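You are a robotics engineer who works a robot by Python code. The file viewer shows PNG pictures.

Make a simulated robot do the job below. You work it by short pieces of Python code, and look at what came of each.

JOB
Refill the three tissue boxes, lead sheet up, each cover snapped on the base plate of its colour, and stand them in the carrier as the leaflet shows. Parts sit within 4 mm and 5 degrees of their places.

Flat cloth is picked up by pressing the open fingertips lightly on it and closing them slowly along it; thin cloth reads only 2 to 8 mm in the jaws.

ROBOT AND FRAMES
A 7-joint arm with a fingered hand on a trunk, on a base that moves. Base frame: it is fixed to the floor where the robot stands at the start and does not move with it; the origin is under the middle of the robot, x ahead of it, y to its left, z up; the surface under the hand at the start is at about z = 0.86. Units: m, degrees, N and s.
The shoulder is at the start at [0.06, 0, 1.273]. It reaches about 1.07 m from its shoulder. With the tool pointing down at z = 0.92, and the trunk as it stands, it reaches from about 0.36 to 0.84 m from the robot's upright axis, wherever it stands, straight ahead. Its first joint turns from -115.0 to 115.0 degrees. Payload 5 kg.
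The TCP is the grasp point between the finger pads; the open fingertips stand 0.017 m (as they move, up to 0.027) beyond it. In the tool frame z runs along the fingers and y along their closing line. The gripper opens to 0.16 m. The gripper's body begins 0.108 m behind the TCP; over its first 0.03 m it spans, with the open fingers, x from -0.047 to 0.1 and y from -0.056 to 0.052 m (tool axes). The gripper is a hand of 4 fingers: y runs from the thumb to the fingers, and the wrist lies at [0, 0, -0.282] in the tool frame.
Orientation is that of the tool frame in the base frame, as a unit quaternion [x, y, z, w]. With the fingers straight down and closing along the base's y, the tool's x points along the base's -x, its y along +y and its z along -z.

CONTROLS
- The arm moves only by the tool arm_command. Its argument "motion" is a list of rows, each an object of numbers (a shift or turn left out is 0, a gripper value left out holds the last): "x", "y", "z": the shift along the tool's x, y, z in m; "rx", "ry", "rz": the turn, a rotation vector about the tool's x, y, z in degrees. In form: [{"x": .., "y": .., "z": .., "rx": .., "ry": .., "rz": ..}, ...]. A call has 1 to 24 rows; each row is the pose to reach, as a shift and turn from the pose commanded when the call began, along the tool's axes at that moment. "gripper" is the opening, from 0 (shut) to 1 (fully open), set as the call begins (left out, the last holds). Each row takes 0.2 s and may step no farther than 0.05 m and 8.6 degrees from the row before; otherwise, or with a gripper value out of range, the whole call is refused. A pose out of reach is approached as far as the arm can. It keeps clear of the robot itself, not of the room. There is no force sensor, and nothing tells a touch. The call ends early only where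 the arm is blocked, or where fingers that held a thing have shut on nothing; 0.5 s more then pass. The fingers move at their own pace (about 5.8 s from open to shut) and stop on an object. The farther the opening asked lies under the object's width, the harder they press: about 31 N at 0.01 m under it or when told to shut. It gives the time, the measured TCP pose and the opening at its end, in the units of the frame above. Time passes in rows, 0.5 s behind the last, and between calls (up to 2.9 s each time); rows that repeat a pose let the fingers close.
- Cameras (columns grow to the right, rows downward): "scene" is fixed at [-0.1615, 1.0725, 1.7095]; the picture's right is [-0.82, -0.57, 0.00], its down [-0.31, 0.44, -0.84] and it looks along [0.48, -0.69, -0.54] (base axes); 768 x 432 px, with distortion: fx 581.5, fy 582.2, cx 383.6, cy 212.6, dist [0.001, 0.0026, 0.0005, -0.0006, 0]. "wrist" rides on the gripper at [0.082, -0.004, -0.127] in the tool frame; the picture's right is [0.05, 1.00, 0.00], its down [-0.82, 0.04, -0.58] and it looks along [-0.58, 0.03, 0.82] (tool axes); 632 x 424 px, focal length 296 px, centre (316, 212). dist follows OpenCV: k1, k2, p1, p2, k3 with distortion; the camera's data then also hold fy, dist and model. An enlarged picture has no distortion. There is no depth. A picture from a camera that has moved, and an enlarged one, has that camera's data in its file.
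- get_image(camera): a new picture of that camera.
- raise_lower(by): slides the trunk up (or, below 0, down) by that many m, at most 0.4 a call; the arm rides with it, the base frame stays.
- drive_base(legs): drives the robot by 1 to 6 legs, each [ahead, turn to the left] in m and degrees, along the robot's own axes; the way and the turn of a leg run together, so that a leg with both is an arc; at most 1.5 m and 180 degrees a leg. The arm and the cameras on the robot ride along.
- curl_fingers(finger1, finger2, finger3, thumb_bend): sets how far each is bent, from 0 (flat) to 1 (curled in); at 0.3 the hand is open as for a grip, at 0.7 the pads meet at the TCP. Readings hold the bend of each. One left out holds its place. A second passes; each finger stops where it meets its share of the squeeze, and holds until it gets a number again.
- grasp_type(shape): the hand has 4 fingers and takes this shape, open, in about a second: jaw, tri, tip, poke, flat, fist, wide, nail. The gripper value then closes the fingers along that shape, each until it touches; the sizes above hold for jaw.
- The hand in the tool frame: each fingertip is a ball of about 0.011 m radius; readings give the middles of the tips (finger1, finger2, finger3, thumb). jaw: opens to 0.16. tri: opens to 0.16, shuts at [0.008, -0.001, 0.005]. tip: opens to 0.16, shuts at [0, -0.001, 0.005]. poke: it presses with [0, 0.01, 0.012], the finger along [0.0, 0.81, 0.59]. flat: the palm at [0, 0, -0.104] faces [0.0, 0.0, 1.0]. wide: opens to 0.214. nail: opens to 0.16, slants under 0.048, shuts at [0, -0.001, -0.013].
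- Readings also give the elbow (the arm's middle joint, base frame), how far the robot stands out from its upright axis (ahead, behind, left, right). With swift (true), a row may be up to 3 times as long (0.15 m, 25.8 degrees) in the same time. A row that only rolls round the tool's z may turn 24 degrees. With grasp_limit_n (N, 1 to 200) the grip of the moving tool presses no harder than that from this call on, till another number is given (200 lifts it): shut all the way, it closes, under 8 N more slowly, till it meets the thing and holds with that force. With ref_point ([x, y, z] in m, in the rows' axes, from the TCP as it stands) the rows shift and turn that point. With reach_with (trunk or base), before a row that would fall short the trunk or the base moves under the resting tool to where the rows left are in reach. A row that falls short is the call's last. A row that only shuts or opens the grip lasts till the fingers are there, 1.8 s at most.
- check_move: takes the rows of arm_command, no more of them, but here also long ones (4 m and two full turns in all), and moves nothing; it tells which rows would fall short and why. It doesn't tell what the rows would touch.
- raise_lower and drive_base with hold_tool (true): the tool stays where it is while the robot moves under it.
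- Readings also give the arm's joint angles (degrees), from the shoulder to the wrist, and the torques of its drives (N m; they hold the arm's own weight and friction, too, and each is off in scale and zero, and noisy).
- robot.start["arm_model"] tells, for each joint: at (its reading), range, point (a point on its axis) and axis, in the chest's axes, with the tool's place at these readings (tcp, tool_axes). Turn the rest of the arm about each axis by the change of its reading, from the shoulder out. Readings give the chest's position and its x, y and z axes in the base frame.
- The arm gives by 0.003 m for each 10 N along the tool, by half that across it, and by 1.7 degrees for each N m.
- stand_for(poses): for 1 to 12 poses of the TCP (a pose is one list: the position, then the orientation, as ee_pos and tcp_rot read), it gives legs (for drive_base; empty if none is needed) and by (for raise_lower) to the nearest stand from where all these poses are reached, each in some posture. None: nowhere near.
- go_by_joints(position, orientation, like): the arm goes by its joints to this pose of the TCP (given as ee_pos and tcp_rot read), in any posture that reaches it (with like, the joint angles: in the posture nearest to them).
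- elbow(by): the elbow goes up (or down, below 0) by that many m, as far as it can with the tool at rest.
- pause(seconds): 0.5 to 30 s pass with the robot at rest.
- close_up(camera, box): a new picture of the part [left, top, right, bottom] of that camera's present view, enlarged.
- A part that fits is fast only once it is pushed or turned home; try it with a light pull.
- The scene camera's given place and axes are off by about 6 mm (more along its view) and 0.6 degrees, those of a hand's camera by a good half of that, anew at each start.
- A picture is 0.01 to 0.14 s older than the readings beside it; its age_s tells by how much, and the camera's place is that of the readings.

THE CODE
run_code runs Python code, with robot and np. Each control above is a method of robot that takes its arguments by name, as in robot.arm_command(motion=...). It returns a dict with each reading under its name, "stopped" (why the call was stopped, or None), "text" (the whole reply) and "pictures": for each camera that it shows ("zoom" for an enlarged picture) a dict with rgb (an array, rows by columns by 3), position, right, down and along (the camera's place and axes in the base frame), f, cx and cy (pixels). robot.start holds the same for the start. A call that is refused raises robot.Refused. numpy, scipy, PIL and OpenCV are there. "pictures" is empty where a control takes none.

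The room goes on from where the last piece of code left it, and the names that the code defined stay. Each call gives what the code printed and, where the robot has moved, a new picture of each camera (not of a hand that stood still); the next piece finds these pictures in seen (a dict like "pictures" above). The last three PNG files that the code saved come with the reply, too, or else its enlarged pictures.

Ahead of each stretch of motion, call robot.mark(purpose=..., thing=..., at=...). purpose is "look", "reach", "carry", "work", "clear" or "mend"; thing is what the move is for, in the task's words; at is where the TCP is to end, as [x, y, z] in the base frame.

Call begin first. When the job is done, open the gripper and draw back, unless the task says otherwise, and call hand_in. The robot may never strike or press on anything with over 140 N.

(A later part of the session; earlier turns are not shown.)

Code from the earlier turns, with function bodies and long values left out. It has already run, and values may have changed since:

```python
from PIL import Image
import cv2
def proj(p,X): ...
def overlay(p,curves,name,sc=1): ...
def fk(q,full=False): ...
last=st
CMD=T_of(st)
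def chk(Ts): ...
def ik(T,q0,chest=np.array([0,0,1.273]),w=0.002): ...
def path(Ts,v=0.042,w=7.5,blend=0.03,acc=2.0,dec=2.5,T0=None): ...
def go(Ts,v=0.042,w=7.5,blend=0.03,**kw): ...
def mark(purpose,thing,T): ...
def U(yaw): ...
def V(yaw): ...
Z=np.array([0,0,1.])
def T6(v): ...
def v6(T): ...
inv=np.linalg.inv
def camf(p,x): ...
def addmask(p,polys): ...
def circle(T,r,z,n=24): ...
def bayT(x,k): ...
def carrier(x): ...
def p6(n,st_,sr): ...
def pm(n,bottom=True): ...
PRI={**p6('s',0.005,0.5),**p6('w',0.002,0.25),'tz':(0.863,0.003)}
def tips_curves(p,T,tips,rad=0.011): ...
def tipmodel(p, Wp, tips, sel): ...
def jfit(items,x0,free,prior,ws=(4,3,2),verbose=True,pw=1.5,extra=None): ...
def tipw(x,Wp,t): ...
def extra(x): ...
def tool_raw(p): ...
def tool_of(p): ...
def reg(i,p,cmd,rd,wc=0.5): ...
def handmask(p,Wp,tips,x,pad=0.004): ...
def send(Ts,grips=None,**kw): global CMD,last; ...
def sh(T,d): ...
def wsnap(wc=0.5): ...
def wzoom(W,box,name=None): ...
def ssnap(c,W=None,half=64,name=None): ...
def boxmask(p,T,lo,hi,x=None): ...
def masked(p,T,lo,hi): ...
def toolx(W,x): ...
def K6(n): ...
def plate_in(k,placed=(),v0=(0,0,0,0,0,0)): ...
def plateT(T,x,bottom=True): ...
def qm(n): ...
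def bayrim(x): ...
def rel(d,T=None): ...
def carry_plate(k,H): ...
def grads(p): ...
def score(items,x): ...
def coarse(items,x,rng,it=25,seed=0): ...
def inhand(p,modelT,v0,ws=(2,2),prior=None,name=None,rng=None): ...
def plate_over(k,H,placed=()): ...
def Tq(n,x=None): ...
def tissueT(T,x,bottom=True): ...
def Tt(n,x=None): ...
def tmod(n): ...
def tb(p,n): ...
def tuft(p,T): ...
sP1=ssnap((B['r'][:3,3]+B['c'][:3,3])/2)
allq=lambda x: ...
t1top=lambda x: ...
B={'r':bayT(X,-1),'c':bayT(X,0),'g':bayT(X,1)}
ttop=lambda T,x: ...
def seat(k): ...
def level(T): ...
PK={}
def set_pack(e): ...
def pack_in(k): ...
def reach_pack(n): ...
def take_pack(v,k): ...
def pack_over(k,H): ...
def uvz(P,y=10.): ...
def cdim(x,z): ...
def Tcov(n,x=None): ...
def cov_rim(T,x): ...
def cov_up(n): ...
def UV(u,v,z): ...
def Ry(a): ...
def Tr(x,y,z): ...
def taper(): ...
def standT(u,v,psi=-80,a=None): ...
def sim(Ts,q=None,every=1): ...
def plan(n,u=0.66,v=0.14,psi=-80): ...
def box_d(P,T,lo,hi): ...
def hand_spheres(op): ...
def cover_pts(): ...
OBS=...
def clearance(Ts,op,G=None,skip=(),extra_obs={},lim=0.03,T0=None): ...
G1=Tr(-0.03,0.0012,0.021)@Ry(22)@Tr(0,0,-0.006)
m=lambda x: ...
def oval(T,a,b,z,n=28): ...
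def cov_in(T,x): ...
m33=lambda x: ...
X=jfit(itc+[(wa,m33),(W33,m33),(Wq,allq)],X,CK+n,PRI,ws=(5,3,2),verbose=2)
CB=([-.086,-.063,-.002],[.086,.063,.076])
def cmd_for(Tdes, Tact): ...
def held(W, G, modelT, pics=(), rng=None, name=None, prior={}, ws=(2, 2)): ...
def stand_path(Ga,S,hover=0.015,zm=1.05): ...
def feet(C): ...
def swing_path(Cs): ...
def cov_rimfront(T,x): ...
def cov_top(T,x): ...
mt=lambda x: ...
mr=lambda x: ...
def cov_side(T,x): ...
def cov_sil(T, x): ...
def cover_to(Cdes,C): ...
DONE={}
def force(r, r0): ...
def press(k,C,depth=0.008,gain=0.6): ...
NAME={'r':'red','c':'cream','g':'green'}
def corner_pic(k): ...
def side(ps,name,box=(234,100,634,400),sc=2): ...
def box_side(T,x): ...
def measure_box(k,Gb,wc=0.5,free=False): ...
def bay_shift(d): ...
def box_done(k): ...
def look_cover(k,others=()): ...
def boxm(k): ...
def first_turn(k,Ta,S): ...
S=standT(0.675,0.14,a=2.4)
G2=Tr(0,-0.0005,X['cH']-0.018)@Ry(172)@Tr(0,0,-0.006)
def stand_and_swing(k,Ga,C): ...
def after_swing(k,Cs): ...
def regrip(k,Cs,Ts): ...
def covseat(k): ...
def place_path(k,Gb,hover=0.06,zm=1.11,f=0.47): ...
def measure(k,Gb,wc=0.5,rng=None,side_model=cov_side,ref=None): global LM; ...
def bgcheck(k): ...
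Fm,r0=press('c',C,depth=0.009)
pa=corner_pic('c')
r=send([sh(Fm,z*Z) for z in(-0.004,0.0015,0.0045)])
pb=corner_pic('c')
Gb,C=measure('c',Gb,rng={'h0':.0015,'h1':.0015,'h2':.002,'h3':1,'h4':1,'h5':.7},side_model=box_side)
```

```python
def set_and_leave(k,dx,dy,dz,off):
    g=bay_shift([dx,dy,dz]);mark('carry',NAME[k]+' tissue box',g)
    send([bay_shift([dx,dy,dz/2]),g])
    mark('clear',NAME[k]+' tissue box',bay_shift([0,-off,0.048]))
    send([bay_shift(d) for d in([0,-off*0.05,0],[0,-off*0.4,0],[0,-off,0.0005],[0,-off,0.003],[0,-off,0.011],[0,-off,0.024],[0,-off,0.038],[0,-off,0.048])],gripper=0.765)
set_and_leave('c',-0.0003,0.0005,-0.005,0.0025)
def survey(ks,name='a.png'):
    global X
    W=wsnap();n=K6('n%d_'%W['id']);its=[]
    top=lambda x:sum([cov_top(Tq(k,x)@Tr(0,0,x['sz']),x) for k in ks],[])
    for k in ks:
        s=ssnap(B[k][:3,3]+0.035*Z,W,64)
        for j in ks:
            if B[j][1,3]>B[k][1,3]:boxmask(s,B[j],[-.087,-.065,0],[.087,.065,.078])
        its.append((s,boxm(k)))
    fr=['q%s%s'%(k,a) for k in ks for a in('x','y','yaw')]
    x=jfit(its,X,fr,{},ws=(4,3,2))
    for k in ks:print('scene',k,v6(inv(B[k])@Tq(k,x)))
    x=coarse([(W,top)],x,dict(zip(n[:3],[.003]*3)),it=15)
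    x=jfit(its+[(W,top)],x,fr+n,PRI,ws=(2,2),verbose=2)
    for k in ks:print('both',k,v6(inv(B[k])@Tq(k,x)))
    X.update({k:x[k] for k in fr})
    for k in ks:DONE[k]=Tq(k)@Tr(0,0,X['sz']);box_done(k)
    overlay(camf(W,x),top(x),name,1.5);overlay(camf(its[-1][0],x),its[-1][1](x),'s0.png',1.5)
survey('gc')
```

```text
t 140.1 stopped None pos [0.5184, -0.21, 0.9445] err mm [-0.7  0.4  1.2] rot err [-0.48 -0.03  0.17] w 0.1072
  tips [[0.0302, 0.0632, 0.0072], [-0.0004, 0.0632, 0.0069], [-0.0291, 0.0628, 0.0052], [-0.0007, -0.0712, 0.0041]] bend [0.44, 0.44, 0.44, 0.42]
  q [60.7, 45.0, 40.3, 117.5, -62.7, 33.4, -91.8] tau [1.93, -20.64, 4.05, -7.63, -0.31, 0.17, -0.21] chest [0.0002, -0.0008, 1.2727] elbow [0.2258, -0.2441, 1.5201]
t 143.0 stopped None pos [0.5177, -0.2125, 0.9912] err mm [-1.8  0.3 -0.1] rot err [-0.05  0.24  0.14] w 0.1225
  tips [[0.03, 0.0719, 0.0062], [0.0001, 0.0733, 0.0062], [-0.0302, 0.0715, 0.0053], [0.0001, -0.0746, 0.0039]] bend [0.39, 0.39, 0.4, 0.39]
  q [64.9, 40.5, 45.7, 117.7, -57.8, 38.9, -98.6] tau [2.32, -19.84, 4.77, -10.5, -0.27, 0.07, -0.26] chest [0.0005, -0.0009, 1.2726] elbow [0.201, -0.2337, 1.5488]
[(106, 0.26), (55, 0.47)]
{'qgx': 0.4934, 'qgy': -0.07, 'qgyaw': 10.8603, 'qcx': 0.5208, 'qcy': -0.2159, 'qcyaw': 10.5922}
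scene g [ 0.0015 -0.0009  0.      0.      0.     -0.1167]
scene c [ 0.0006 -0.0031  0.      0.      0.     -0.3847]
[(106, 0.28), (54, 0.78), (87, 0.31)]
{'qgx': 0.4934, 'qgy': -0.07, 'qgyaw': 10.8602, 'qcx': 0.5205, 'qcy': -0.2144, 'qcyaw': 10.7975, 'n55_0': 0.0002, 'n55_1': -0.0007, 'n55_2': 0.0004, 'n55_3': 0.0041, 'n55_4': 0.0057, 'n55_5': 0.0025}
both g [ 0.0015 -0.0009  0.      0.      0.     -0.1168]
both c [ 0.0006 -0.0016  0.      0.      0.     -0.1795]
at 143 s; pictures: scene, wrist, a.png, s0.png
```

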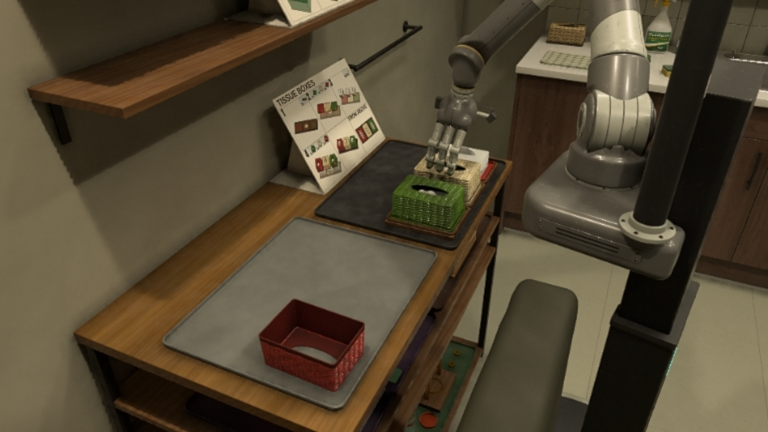

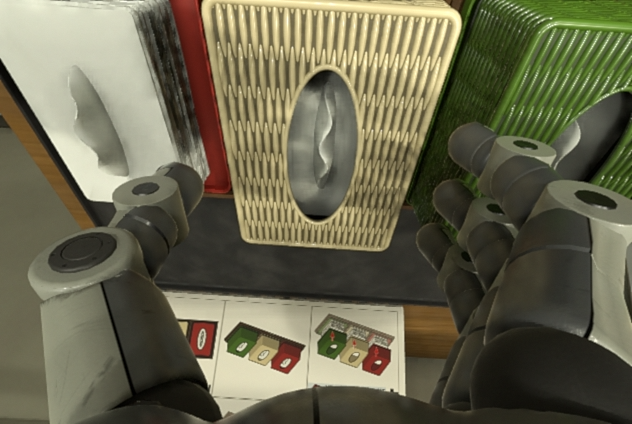

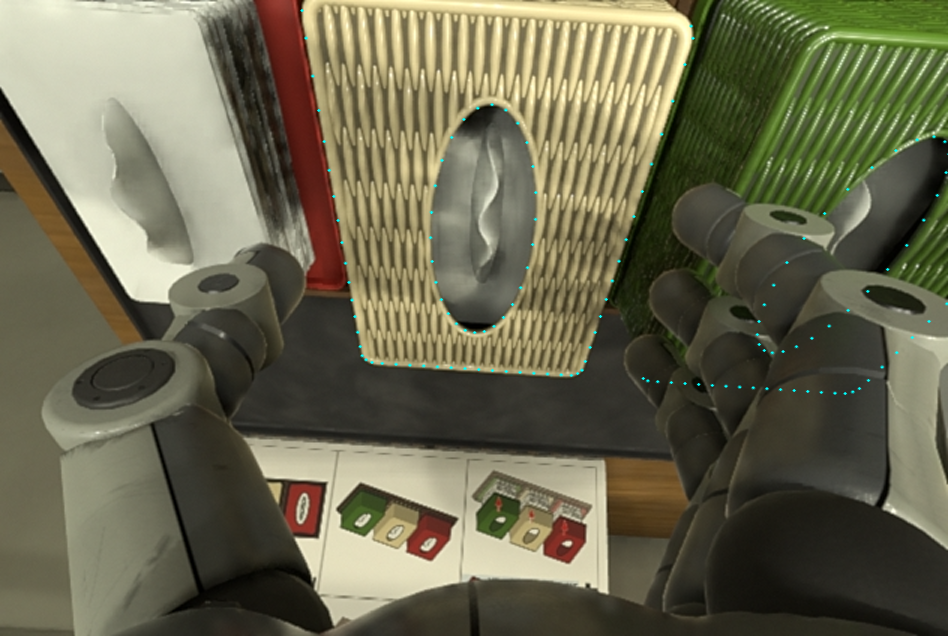

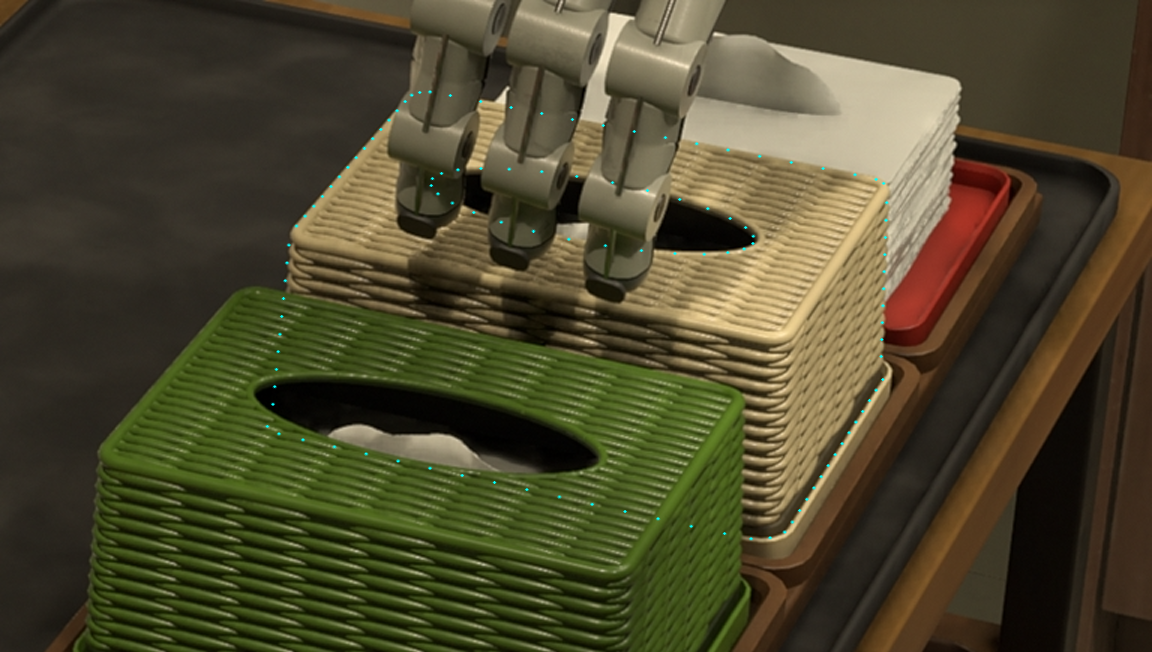

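```python
def crop_at(p,c,half=0.03,out=400,x=None):
    q=camf(p,x or X);u,v=proj(q,c)[0];d=(c-q['position'])@q['along'];sc=out/(2*half*q['f']/d)
    M=np.array([[sc,0,out/2-sc*(u-.5)],[0,sc,out/2-sc*(v-.5)]])
    im=cv2.warpAffine(p['rgb'],M,(out,out),flags=cv2.INTER_CUBIC);im=(255*(im/255)**0.7).astype(np.uint8)
    im[out//2,::6]=[0,255,255];im[::6,out//2]=[0,255,255];return im
now=corner_pic('c')
rows=[]
for yy in(0.0605,-0.0605):
    c=(B['c']@[-0.0825,yy,0.0099,1])[:3];rows.append(np.concatenate([crop_at(p,c,0.02) for p in(sP1,pa,now)],1))
Image.fromarray(np.concatenate(rows,0)).save('cmp.png')
W=wsnap();wz=wzoom(W,[130,0,430,260]);n=K6('n%d_'%W['id'])
wm=masked(masked(wz,DONE['c'],[-.085,-.061,0.0],[.085,.061,.074]),PK['r'],[-.071,-.046,0],[.071,.046,.049])
x=jfit([(wm,qm('r')),(masked(W,DONE['c'],*CB),lambda x:ttop(PK['r'],x)),(wz,lambda x:cov_top(Tq('c',x)@Tr(0,0,x['sz']),x))],X,n+['qcx','qcy','qcyaw'],{**PRI,**{kk:(0,0.002) for kk in n[:3]}},ws=(4,3,2),verbose=2)
print(v6(inv(B['c'])@Tq('c',x)));overlay(camf(wz,x),qm('r')(x)+cov_top(Tq('c',x)@Tr(0,0,x['sz']),x),'a.png',2)
```

```text
[(8, 0.38), (29, 0.34), (73, 0.3)]
{'n56_0': 0.0003, 'n56_1': -0.0006, 'n56_2': 0.0006, 'n56_3': 0.0011, 'n56_4': 0.0068, 'n56_5': 0.0012, 'qcx': 0.5203, 'qcy': -0.2142, 'qcyaw': 10.9147}
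[ 0.0004 -0.0013  0.      0.      0.     -0.0623]
at 143 s; pictures: cmp.png, a.png
```

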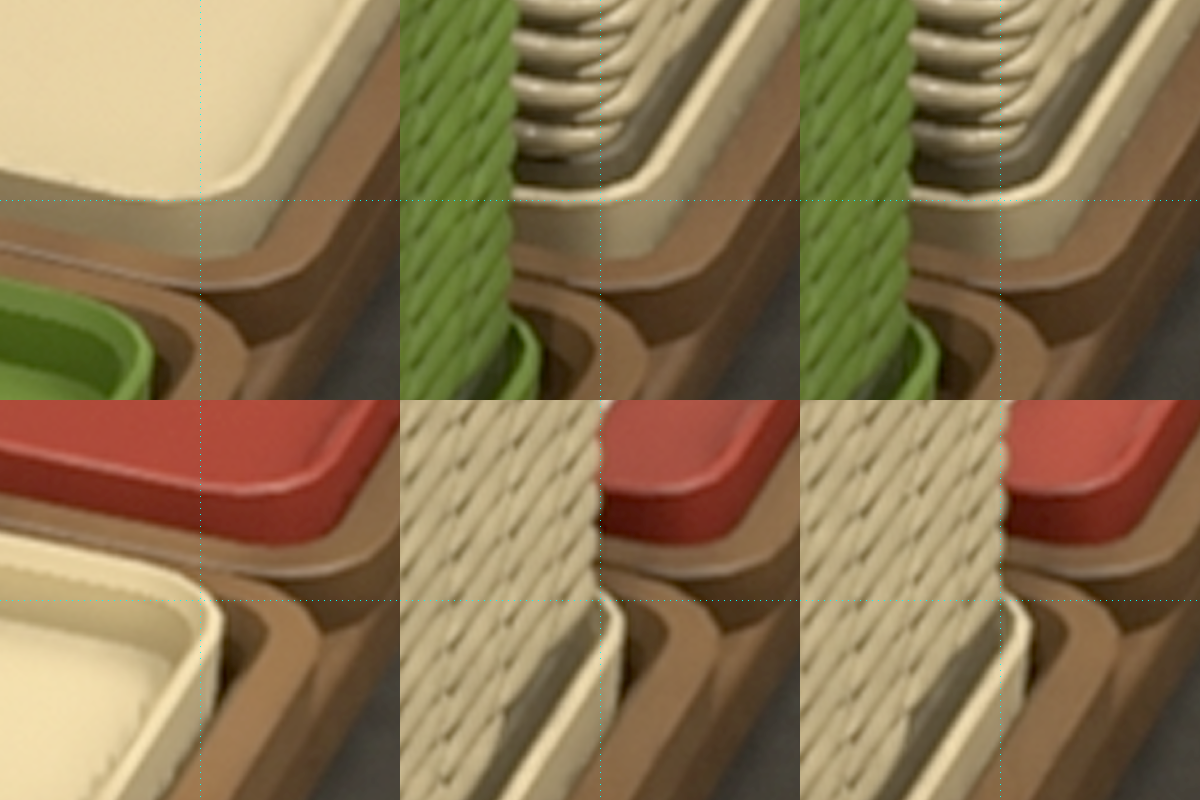

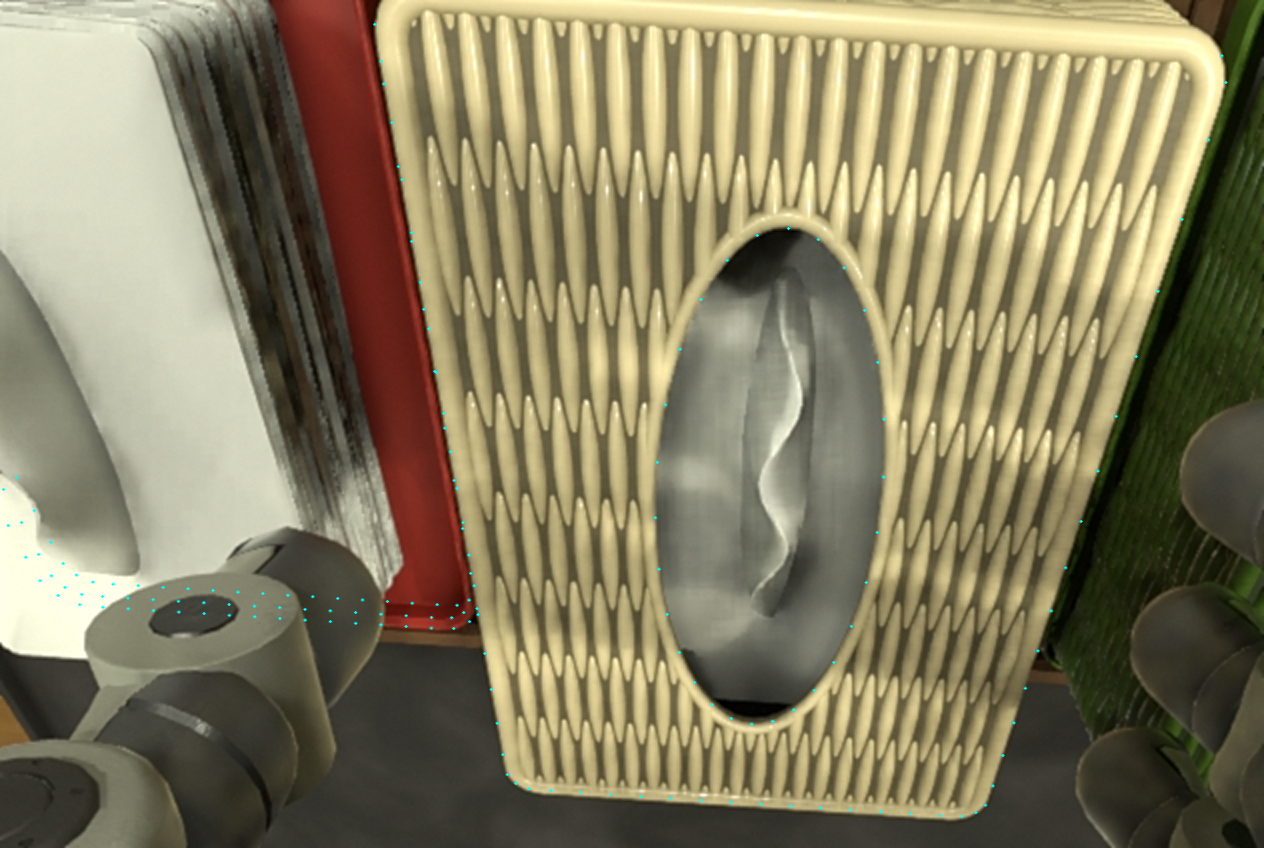

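```python
X.update({k:x[k] for k in['qcx','qcy','qcyaw']});DONE['c']=Tq('c')@Tr(0,0,X['sz']);box_done('c')
g=Tcov('r')@G1;hv=g@Tr(0,0,-0.062)
mark('reach','red cover',g)
mid=sh(CMD,0.03*Z+0.05*V(10))
Ts=path([mid,sh(hv,0.025*Z-0.04*V(10)),hv],v=0.046,acc=2,dec=3)
clearance(Ts,0.135);rr=chk(Ts)
r=send(Ts,gripper=0.86)
Ta=look_cover('r')
ssnap((B['g'][:3,3]+B['c'][:3,3])/2+0.035*Z,None,80,'b.png');
```

```text
18 rows
   ('hand', 'boxg') [(0.5, 16), (1, 21), (1.5, 30)]
   ('hand', 'boxc') [(0.5, 25), (1, 28)]
   ('hand', 'covr') [(16, 30), (16.5, 24), (17, 20), (17.5, 19), (18, 19)]
every row is in reach
fingertips at the last pose, as now bent (base frame): [[0.424, 0.565, 0.988], [0.451, 0.57, 0.977], [0.479, 0.573, 0.965], [0.475, 0.425, 0.978]]
t 147.2 stopped None pos [0.4659, 0.4985, 0.9821] err mm [0.3 0.2 1.7] rot err [-0.2  -0.16  0.12] w 0.1366
  tips [[0.0305, 0.0796, 0.007], [0.0, 0.0789, 0.0053], [-0.03, 0.079, 0.0066], [-0.0007, -0.0819, 0.0045]] bend [0.35, 0.36, 0.36, 0.36]
  q [-25.5, 71.3, 44.8, 56.9, -56.9, 96.0, -67.7] tau [2.37, -32.9, 6.13, -11.21, 0.75, 0.76, -0.05] chest [0.0005, -0.0005, 1.2731] elbow [0.3874, 0.1892, 1.3702]
[(113, 0.23)]
{'n57_0': 0.0012, 'n57_1': -0.0003, 'n57_2': -0.0008}
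[-0.0014  0.0001  0.0639  0.1772 -0.0138 -0.073 ]
at 147 s; pictures: scene, wrist, a.png, b.png
```

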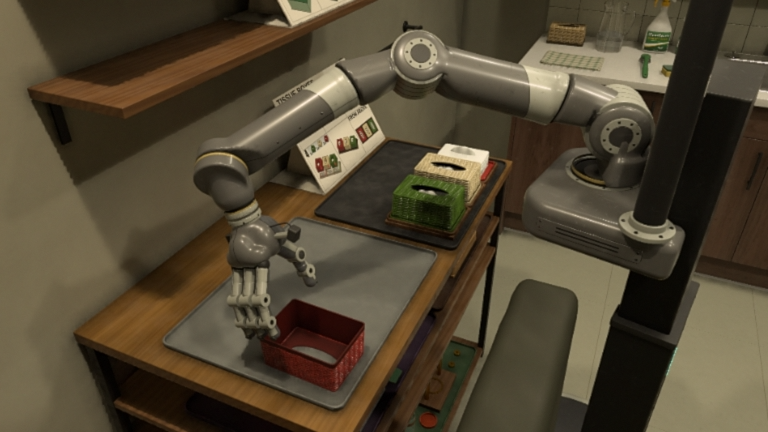

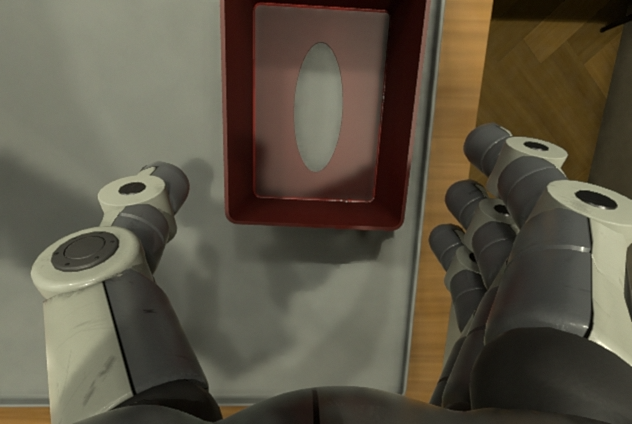

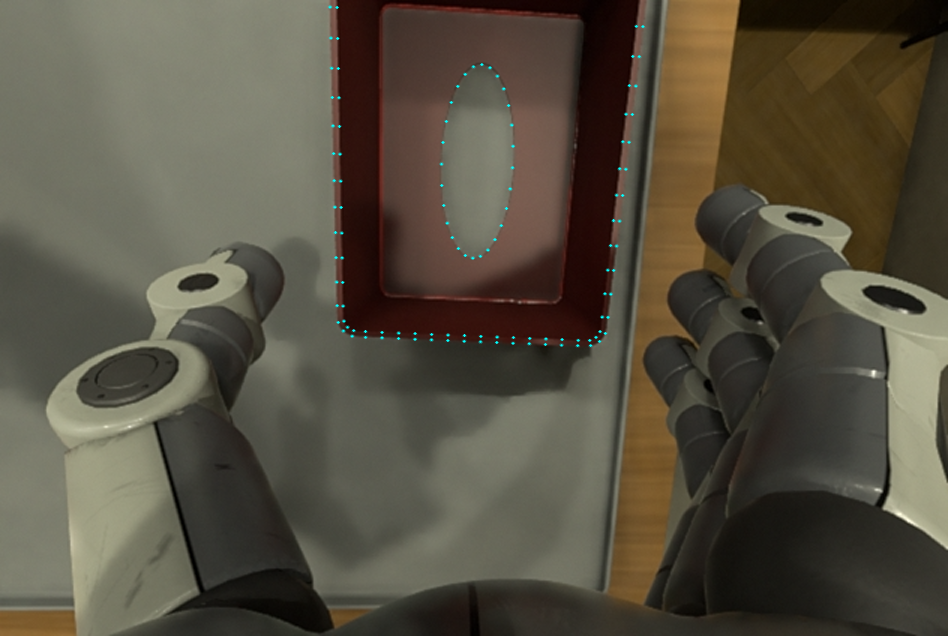

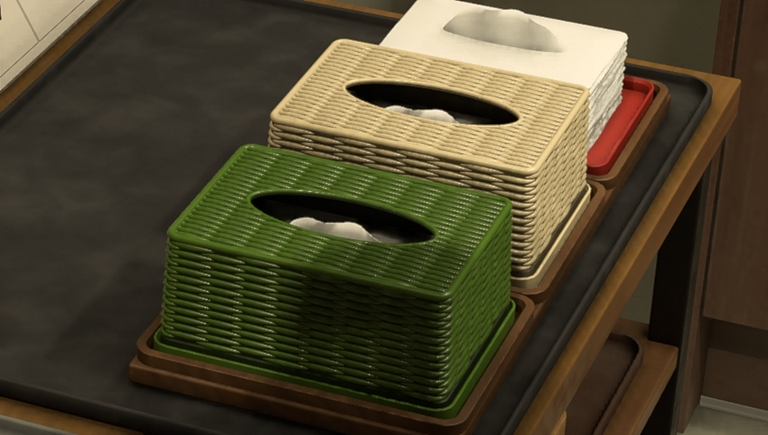

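```python
Ga,C=first_turn('r',Ta,S)
```

```text
t 148.6 stopped None pos [0.4427, 0.495, 0.9217] err mm [-0.5 -0.1  1. ] rot err [-0.2  -0.16  0.12] w 0.1366
  tips [[0.0305, 0.0796, 0.007], [0.0, 0.0789, 0.0053], [-0.03, 0.079, 0.0066], [-0.0007, -0.0819, 0.0045]] bend [0.35, 0.36, 0.36, 0.36]
  q [-25.1, 74.6, 44.3, 61.5, -55.6, 87.2, -62.5] tau [1.82, -31.52, 5.98, -10.18, 0.75, 0.55, -0.24] chest [0.0005, -0.0004, 1.2731] elbow [0.393, 0.1837, 1.3488]
t 149.8 stopped None pos [0.4427, 0.495, 0.9218] err mm [-0.5 -0.1  1.1] rot err [-0.3  -0.06 -0.02] w 0.1155
  tips [[0.0304, 0.0677, 0.0061], [0.0001, 0.0666, 0.0058], [-0.0303, 0.0676, 0.0056], [-0.0001, -0.0703, 0.0049]] bend [0.41, 0.42, 0.42, 0.41]
  q [-25.0, 74.5, 44.4, 61.6, -55.6, 87.1, -62.5] tau [1.29, -30.62, 7.1, -10.76, 0.54, 0.69, -0.17] chest [0.0004, -0.0003, 1.2731] elbow [0.393, 0.1837, 1.3488]
[(88, 0.24)]
{'h0': 0.0003, 'h1': -0.0001, 'h2': -0.0017, 'h3': 0.3167, 'h4': -0.0749, 'h5': -0.2075}
[-0.0009  0.0001  0.0015 -0.3714  0.0749  0.0737]
21 rows
   ('cover', 'table') [(0.5, 5), (1, 12), (1.5, 26), (19.5, 29), (20, 22), (20.5, 18), (21, 15)]
every row is in reach
fingertips at the last pose, as now bent (base frame): [[0.71, 0.257, 0.967], [0.711, 0.244, 0.994], [0.713, 0.232, 1.021], [0.575, 0.22, 0.994]]
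t 154.4 stopped None pos [0.644, 0.2382, 0.9945] err mm [-0.9  1.1 -0.8] rot err [-0.11 -0.08 -0.19] w 0.1147
  tips [[0.0304, 0.0664, 0.0074], [0.0001, 0.0666, 0.0058], [-0.0306, 0.0664, 0.0063], [-0.0001, -0.0703, 0.0049]] bend [0.42, 0.42, 0.42, 0.41]
  q [-44.6, 78.2, -5.4, 48.3, -86.9, 119.0, 4.7] tau [1.91, -33.77, -2.12, -14.44, -2.24, 0.39, -0.06] chest [0.0005, -0.0003, 1.2728] elbow [0.3408, 0.2708, 1.3142]
[(86, 0.35), (73, 0.05)]
{'h0': -0.0001, 'h1': -0.0003, 'h2': -0.0001, 'h3': 0.0007, 'h4': -0.0184, 'h5': -0.1461, 'n59_0': -0.0005, 'n59_1': -0.0, 'n59_2': 0.0002, 'n59_3': 0.002, 'n59_4': -0.0033, 'n59_5': -0.0016}
vs stand [-0.0158 -0.0008 -0.0013  0.1156  0.0346 -0.1207] feet [0.0159 0.0157 0.0162 0.016 ]
at 154 s; pictures: scene, wrist, a.png, s0.png
```

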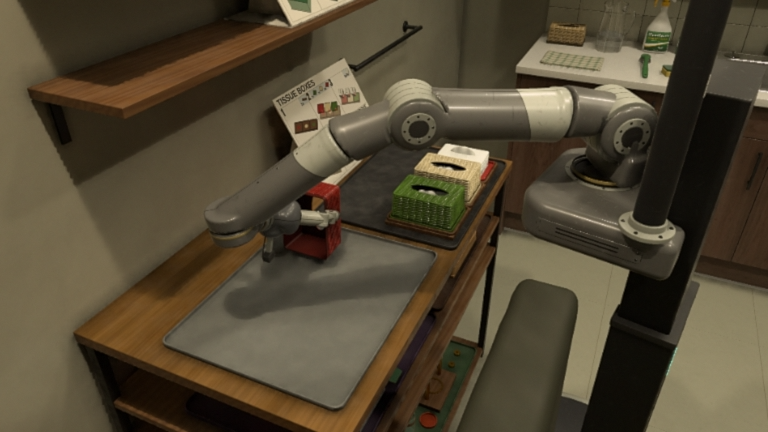

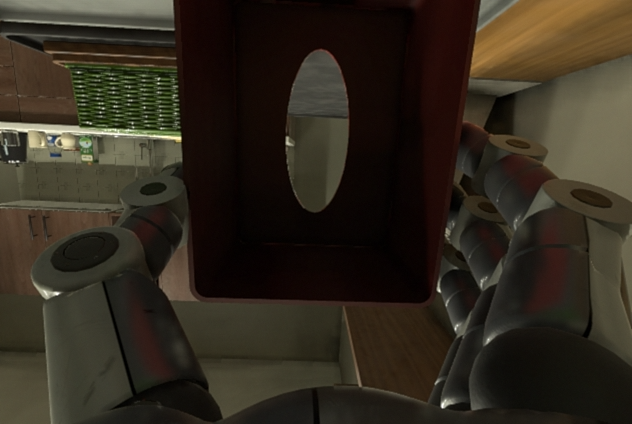

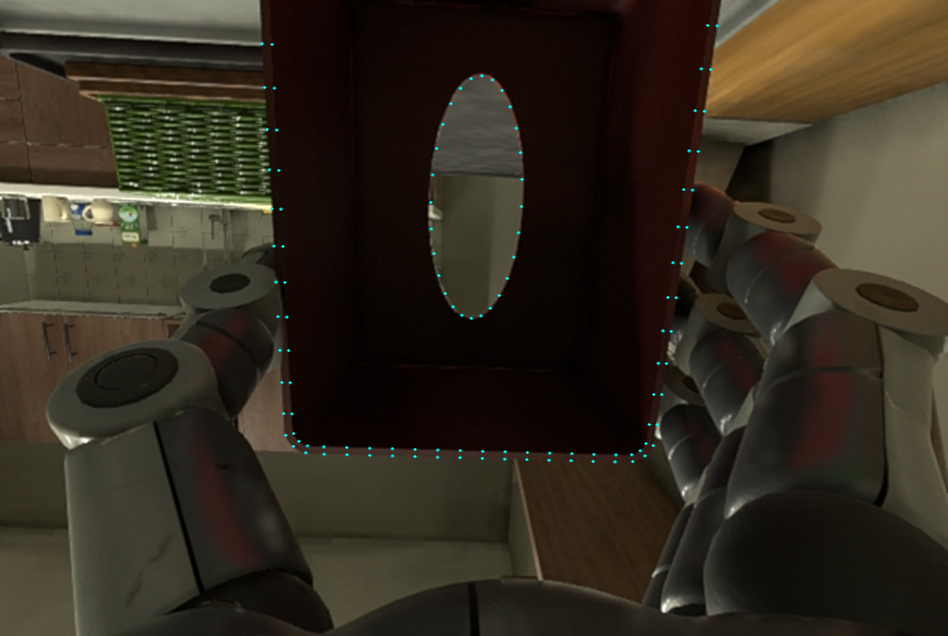

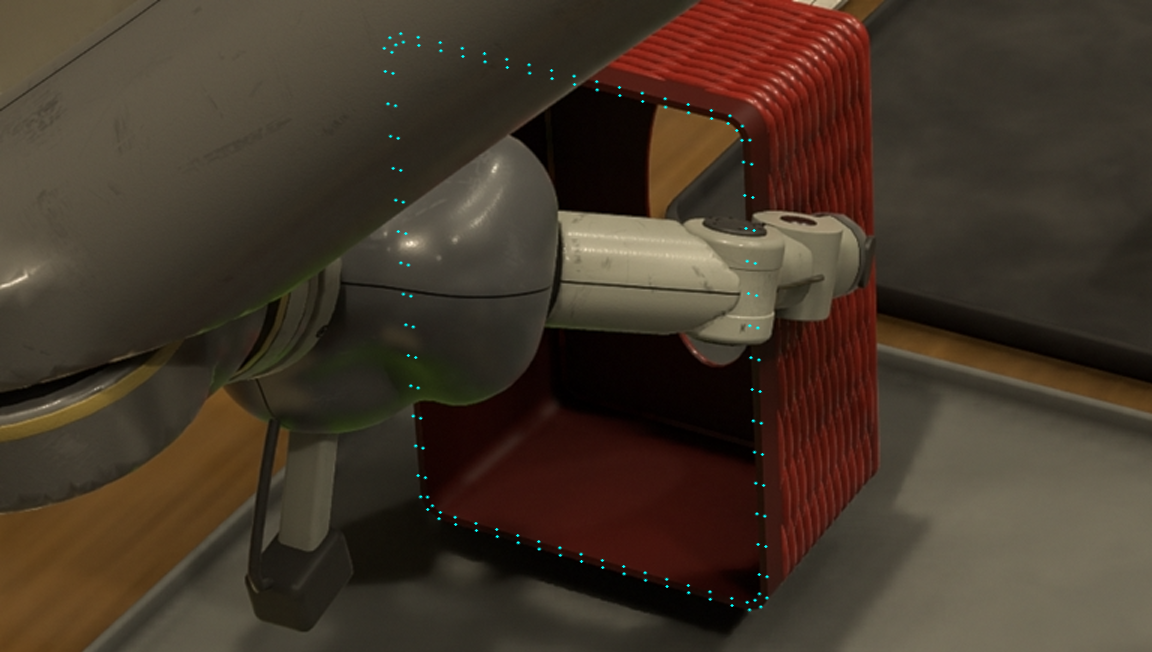

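```python
Cs,Ts=stand_and_swing('r',Ga,C)
for T in(Ts[-3],Ts[-1],Cs@G2):
    q,e=ik(T,np.array([40,100,58,58,-18,93,-60.]));_,pts=fk(q,True);ch=np.array(last['chest position'])
    FA=np.array([pts[4]*(1-s)+pts[5]*s+ch for s in np.linspace(0,1,15)])
    print(q.round(),[round(box_d(FA,*OBS[n]).min(),3) for n in('boxg','boxc')])
```

```text
t 155.5 stopped None pos [0.6434, 0.2364, 0.9792] err mm [-1.5 -0.7  0. ] rot err [-0.07  0.1  -0.11] w 0.1147
  tips [[0.0304, 0.0664, 0.0074], [0.0001, 0.0666, 0.0058], [-0.0306, 0.0664, 0.0063], [-0.0001, -0.0703, 0.0049]] bend [0.42, 0.42, 0.42, 0.41]
  q [-44.5, 80.2, -5.3, 46.7, -86.6, 118.5, 5.3] tau [1.49, -34.64, -1.88, -14.01, -2.41, 0.22, -0.06] chest [0.0005, -0.0003, 1.2728] elbow [0.3406, 0.2693, 1.2993]
t 156.9 stopped None pos [0.6433, 0.2364, 0.9795] err mm [-1.6 -0.7  0.3] rot err [-0.07  0.1  -0.11] w 0.1473
  tips [[0.03, 0.0845, 0.0069], [0.0, 0.0837, 0.0056], [-0.0305, 0.0841, 0.0063], [0.0002, -0.0877, 0.0041]] bend [0.33, 0.33, 0.33, 0.33]
  q [-44.6, 80.2, -5.3, 46.7, -86.6, 118.6, 5.3] tau [1.97, -33.18, -1.72, -13.61, -1.96, 0.27, -0.1] chest [0.0004, -0.0004, 1.2728] elbow [0.3394, 0.2683, 1.3031]
[(101, 0.26), (70, 0.25)]
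{'h0': 0.0016, 'h1': 0.0004, 'h2': -0.0021, 'h3': 0.5322, 'h4': -0.1637, 'h5': 0.2813, 'n60_0': -0.0003, 'n60_1': 0.0003, 'n60_2': -0.0001, 'n60_3': 0.0012, 'n60_4': -0.0022, 'n60_5': 0.0011}
vs stand [ 0.0017 -0.0002 -0.002   0.524  -0.0402  0.0666] feet [-0.0017 -0.0016 -0.0013 -0.0012]
23 rows
   ('hand', 'stand') ((0.5, -34), (0.5, -34), (23, 25), [(0.5, -34), (1, -31), (1.5, -23), (2, -10), (2.5, -1), (3, 10)])
   ('hand', 'shelf') ((6.5, 57), (8, 49), (15, 57), [])
   ('arm', 'shelf') [(7.5, 60), (8, 59), (8.5, 59), (9, 60), (9.5, 60)]
   ('hand', 'leaflet') [(19.5, 59), (20, 59), (20.5, 58), (21, 58)]
   ('hand', 'boxg') [(20.5, 59), (21, 53), (21.5, 50), (22, 48), (22.5, 48), (23, 49)]
   ('hand', 'table') [(21.5, 57), (22, 50), (22.5, 47), (23, 43)]
   ('arm', 'boxc') [(22, 53), (22.5, 51), (23, 48)]
   ('arm', 'boxg') [(23, 58)]
   ('hand', 'boxc') [(23, 60)]
every row is in reach
fingertips at the last pose, as now bent (base frame): [[0.74, 0.161, 0.981], [0.74, 0.157, 0.951], [0.741, 0.155, 0.921], [0.572, 0.127, 0.951]]
[ 41.  95.  57.  62. -19.  91. -57.] [np.float64(0.129), np.float64(0.114)]
[ 39. 100.  58.  57. -19.  95. -61.] [np.float64(0.098), np.float64(0.081)]
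[ 37. 101.  59.  63. -15.  85. -57.] [np.float64(0.078), np.float64(0.079)]
at 157 s; pictures: scene, wrist, a.png, s0.png
```

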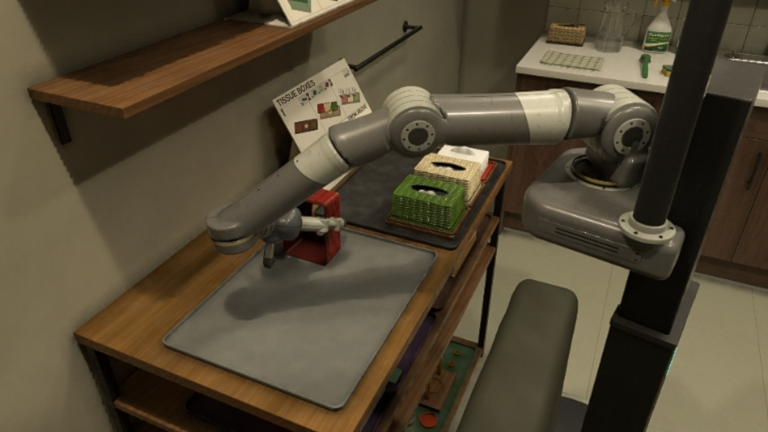

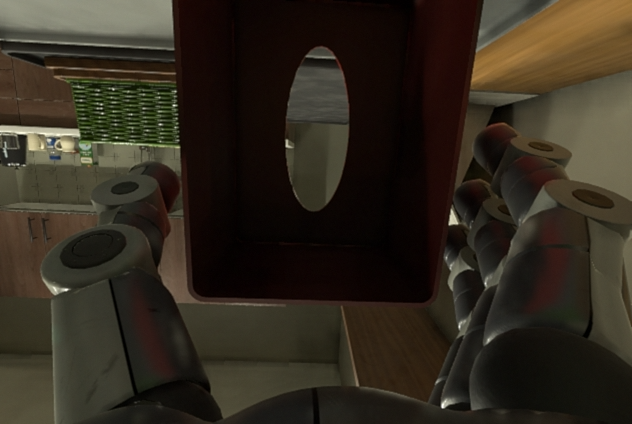

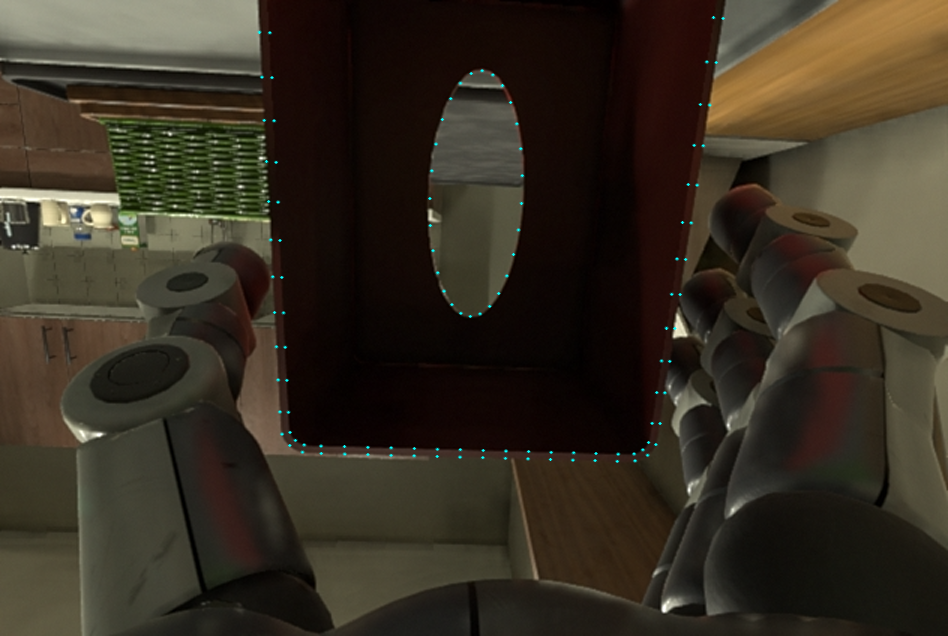

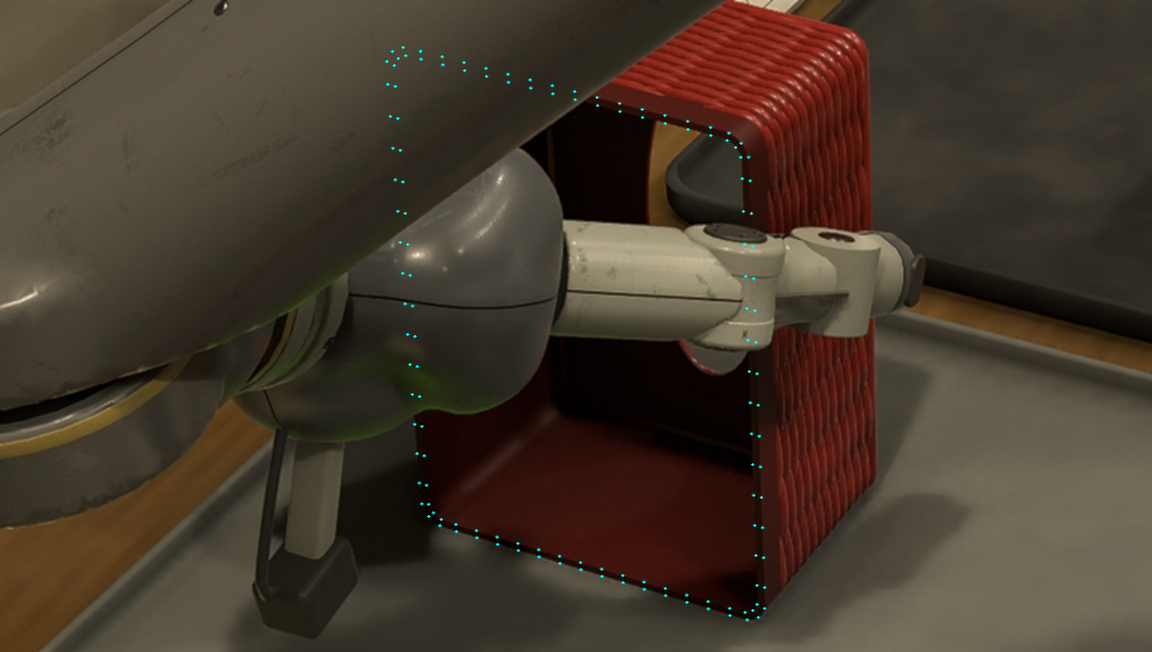

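```python
Gb=regrip('r',Cs,Ts)
Ts=place_path('r',Gb,zm=1.105,f=0.47);clearance(Ts,0.11,Gb,['covr'],lim=0.045);rr=chk(Ts)
```

```text
t 162.0 stopped None pos [0.6581, 0.1387, 0.9502] err mm [-1.2  1.5 -0.8] rot err [0.12 0.18 0.09] w 0.1476
  tips [[0.03, 0.0845, 0.0069], [0.0, 0.0837, 0.0056], [-0.0305, 0.0841, 0.0063], [0.0002, -0.0877, 0.0041]] bend [0.33, 0.33, 0.33, 0.33]
  q [39.0, 100.3, 58.1, 57.7, -19.4, 94.6, -60.3] tau [2.39, -29.65, 7.97, -1.5, 2.06, 1.41, -0.26] chest [0.0007, -0.0005, 1.2721] elbow [0.3747, -0.2128, 1.1815]
[(76, 0.72), (135, 0.25)]
{'h0': -0.0, 'h1': 0.0002, 'h2': -0.0001, 'h3': -0.0717, 'h4': -0.096, 'h5': 0.0523, 'n61_0': -0.0, 'n61_1': -0.0002, 'n61_2': -0.0001, 'n61_3': 0.0012, 'n61_4': 0.004, 'n61_5': 0.003}
vs before [-0.      0.     -0.     -0.0725 -0.092   0.0491] to go [-0.0002  0.001   0.0593 -0.2285 -0.3205 -0.1811]
t 163.4 stopped None pos [0.6489, 0.1949, 0.945] err mm [-1.7 -0.7  0. ] rot err [0.19 0.13 0.15] w 0.1351
  tips [[0.0295, 0.0796, 0.0056], [0.0004, 0.0792, 0.0061], [-0.0303, 0.0791, 0.0057], [0.0, -0.0816, 0.0034]] bend [0.36, 0.36, 0.36, 0.36]
  q [36.9, 100.7, 58.9, 62.4, -15.3, 85.8, -57.2] tau [1.46, -28.54, 9.03, -1.62, 1.84, 1.53, -0.21] chest [0.0004, -0.0007, 1.2721] elbow [0.3807, -0.1975, 1.182]
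t 164.7 stopped None pos [0.6492, 0.1951, 0.9448] err mm [-1.4 -0.5 -0.2] rot err [-0.04  0.13  0.16] w 0.1071
  tips [[0.0297, 0.0631, 0.0061], [-0.0002, 0.0618, 0.0059], [-0.0299, 0.0619, 0.0065], [-0.0003, -0.0704, 0.0056]] bend [0.44, 0.44, 0.44, 0.44]
  q [36.9, 100.7, 58.9, 62.4, -15.3, 85.8, -57.2] tau [0.82, -28.09, 8.94, -1.28, 1.78, 1.62, -0.22] chest [0.0005, -0.0007, 1.2721] elbow [0.3807, -0.1975, 1.182]
[(63, 0.53), (135, 0.25)]
{'h0': -0.0003, 'h1': -0.0031, 'h2': -0.0027, 'h3': 1.4688, 'h4': -0.3547, 'h5': 0.3283, 'n62_0': 0.0001, 'n62_1': 0.0004, 'n62_2': 0.0001, 'n62_3': 0.0001, 'n62_4': -0.0013, 'n62_5': 0.0035}
[-0.0001  0.0043  0.0644] [-0.0011  0.0048 -0.0025  1.5002  0.3547  0.1207]
tips in cover frame [array([-0.0284,  0.0673,  0.0528]), array([0.0012, 0.0659, 0.057 ]), array([0.0308, 0.0659, 0.0604]), array([ 0.0006, -0.0662,  0.0607])]
22 rows
   ('cover', 'table') [(0.5, 5), (1, 13), (1.5, 29), (2, 45)]
   ('arm', 'boxg') [(0.5, 43)]
   ('hand', 'leaflet') [(3, 44), (3.5, 41), (4, 39), (4.5, 38), (5, 37), (5.5, 40)]
   ('cover', 'boxg') [(8, 34), (8.5, 30), (9, 31), (9.5, 34), (10, 37), (10.5, 41), (11, 45), (11.5, 45)]
   ('cover', 'boxc') ((12.5, 44), (21.5, 24), (22, 24), [])
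   ('cover', 'packr') [(20, 37), (20.5, 30), (21, 23), (21.5, 20), (22, 18)]
   ('cover', 'leadr') [(20, 45), (20.5, 44), (21, 44), (21.5, 44), (22, 44)]
   ('hand', 'boxc') [(20.5, 43), (21, 36), (21.5, 33), (22, 30)]
every row is in reach
fingertips at the last pose, as now bent (base frame): [[0.506, -0.297, 0.994], [0.536, -0.292, 0.998], [0.565, -0.287, 1.002], [0.56, -0.423, 1.002]]
at 165 s; pictures: scene, wrist, a.png, s0.png
```

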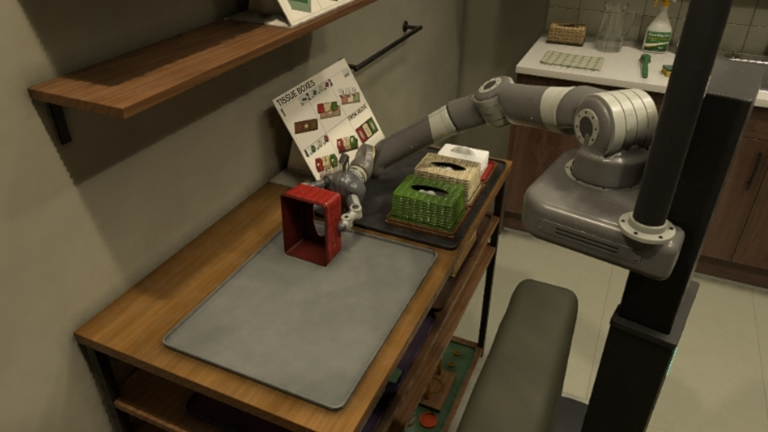

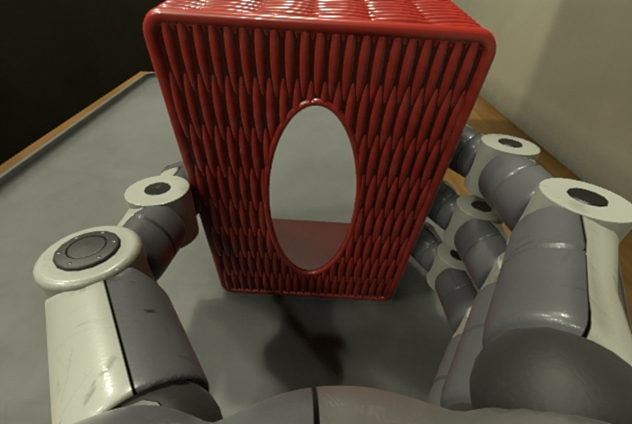

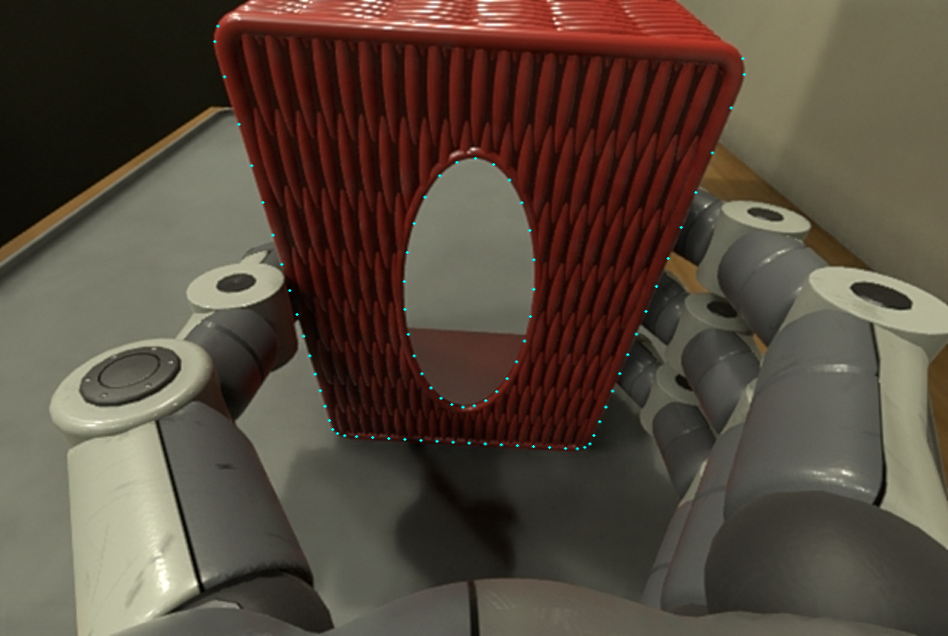

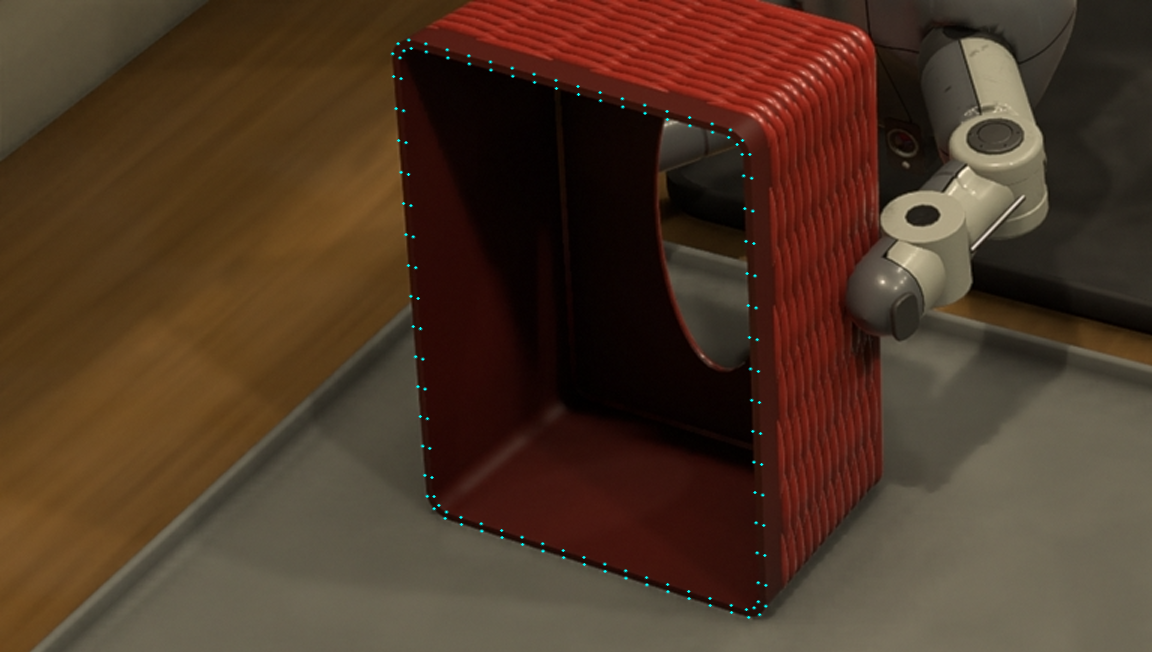

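```python
W=wsnap();G_,x=held(W,Gb,cov_top,[(ssnap(Cs[:3,3],None,72),cov_rim)],rng=dict(h0=.001,h1=.001,h2=.003,h3=1,h4=1,h5=1));d=v6(inv(Gb)@G_);print('creep',d)
assert np.abs(d[:3]).max()<0.001
F=covseat('r')@Gb;A=sh(CMD,0.108*Z-0.005*U(10));E=sh(F,0.12*Z-0.006*V(11))
M=A@T6(v6(inv(A)@E)*0.62);M[:3,3]=A[:3,3]*0.53+E[:3,3]*0.47;M[2,3]=1.108
A=A@T6(v6(inv(A)@E)*[0,0,0,.09,.09,.09])
Ts=path([A,M,E,sh(F,0.06*Z-0.001*V(11))],v=0.042,w=8.1,dec=4);clearance(Ts,0.11,Gb,['covr'],lim=0.04);rr=chk(Ts)
assert 'every row' in rr['text'] and len(Ts)<=24
mark('carry','red cover',F)
r=send(Ts)
Gb,C=measure('r',Gb)
```

```text
[(61, 0.47), (135, 0.25)]
{'h0': -0.0, 'h1': -0.0, 'h2': -0.0001, 'h3': 0.0028, 'h4': 0.0138, 'h5': -0.0066, 'n63_0': 0.0001, 'n63_1': 0.0003, 'n63_2': 0.0001, 'n63_3': -0.0007, 'n63_4': -0.0024, 'n63_5': 0.0033}
creep [-0.      0.     -0.0001  0.0019 -0.014  -0.0065]
22 rows
   ('cover', 'table') [(0.5, 6), (1, 13), (1.5, 30)]
   ('hand', 'leaflet') [(4, 38), (4.5, 37), (5, 37)]
   ('cover', 'boxg') [(8.5, 36), (9, 37), (9.5, 39)]
   ('cover', 'boxc') [(19.5, 33), (20, 27), (20.5, 25), (21, 25), (21.5, 24), (22, 24)]
   ('cover', 'packr') [(20, 37), (20.5, 30), (21, 23), (21.5, 20), (22, 18)]
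   ('hand', 'boxc') [(21, 36), (21.5, 33), (22, 30)]
every row is in reach
fingertips at the last pose, as now bent (base frame): [[0.506, -0.297, 0.994], [0.536, -0.292, 0.998], [0.565, -0.287, 1.002], [0.56, -0.423, 1.002]]
t 169.6 stopped None pos [0.5458, -0.3524, 1.0046] err mm [-1.3  1.1 -1.2] rot err [-0.32  0.27 -0.04] w 0.1048
  tips [[0.0305, 0.0624, 0.0052], [-0.0002, 0.0618, 0.0059], [-0.0304, 0.0611, 0.0062], [0.0002, -0.0725, 0.0046]] bend [0.44, 0.45, 0.45, 0.42]
  q [79.4, 58.2, 60.0, 98.0, -74.5, 61.9, -116.2] tau [1.58, -25.08, 7.89, -10.33, -0.38, -0.16, -0.25] chest [0.0004, -0.0009, 1.273] elbow [0.1555, -0.3278, 1.4622]
[(67, 0.46), (89, 0.44)]
{'h0': 0.0001, 'h1': -0.0005, 'h2': 0.0012, 'h3': 0.0986, 'h4': -0.0726, 'h5': 0.1558, 'n64_0': 0.0005, 'n64_1': -0.0003, 'n64_2': -0.0003, 'n64_3': 0.0008, 'n64_4': 0.003, 'n64_5': -0.0022}
slip [0.0002 0.0007 0.0011 0.1186 0.076  0.1394] in seat [-0.001  -0.001   0.061   0.296   0.208   0.1054] in bay [-0.0007 -0.0012  0.061 ]
at 170 s; pictures: scene, wrist, a.png, s0.png
```

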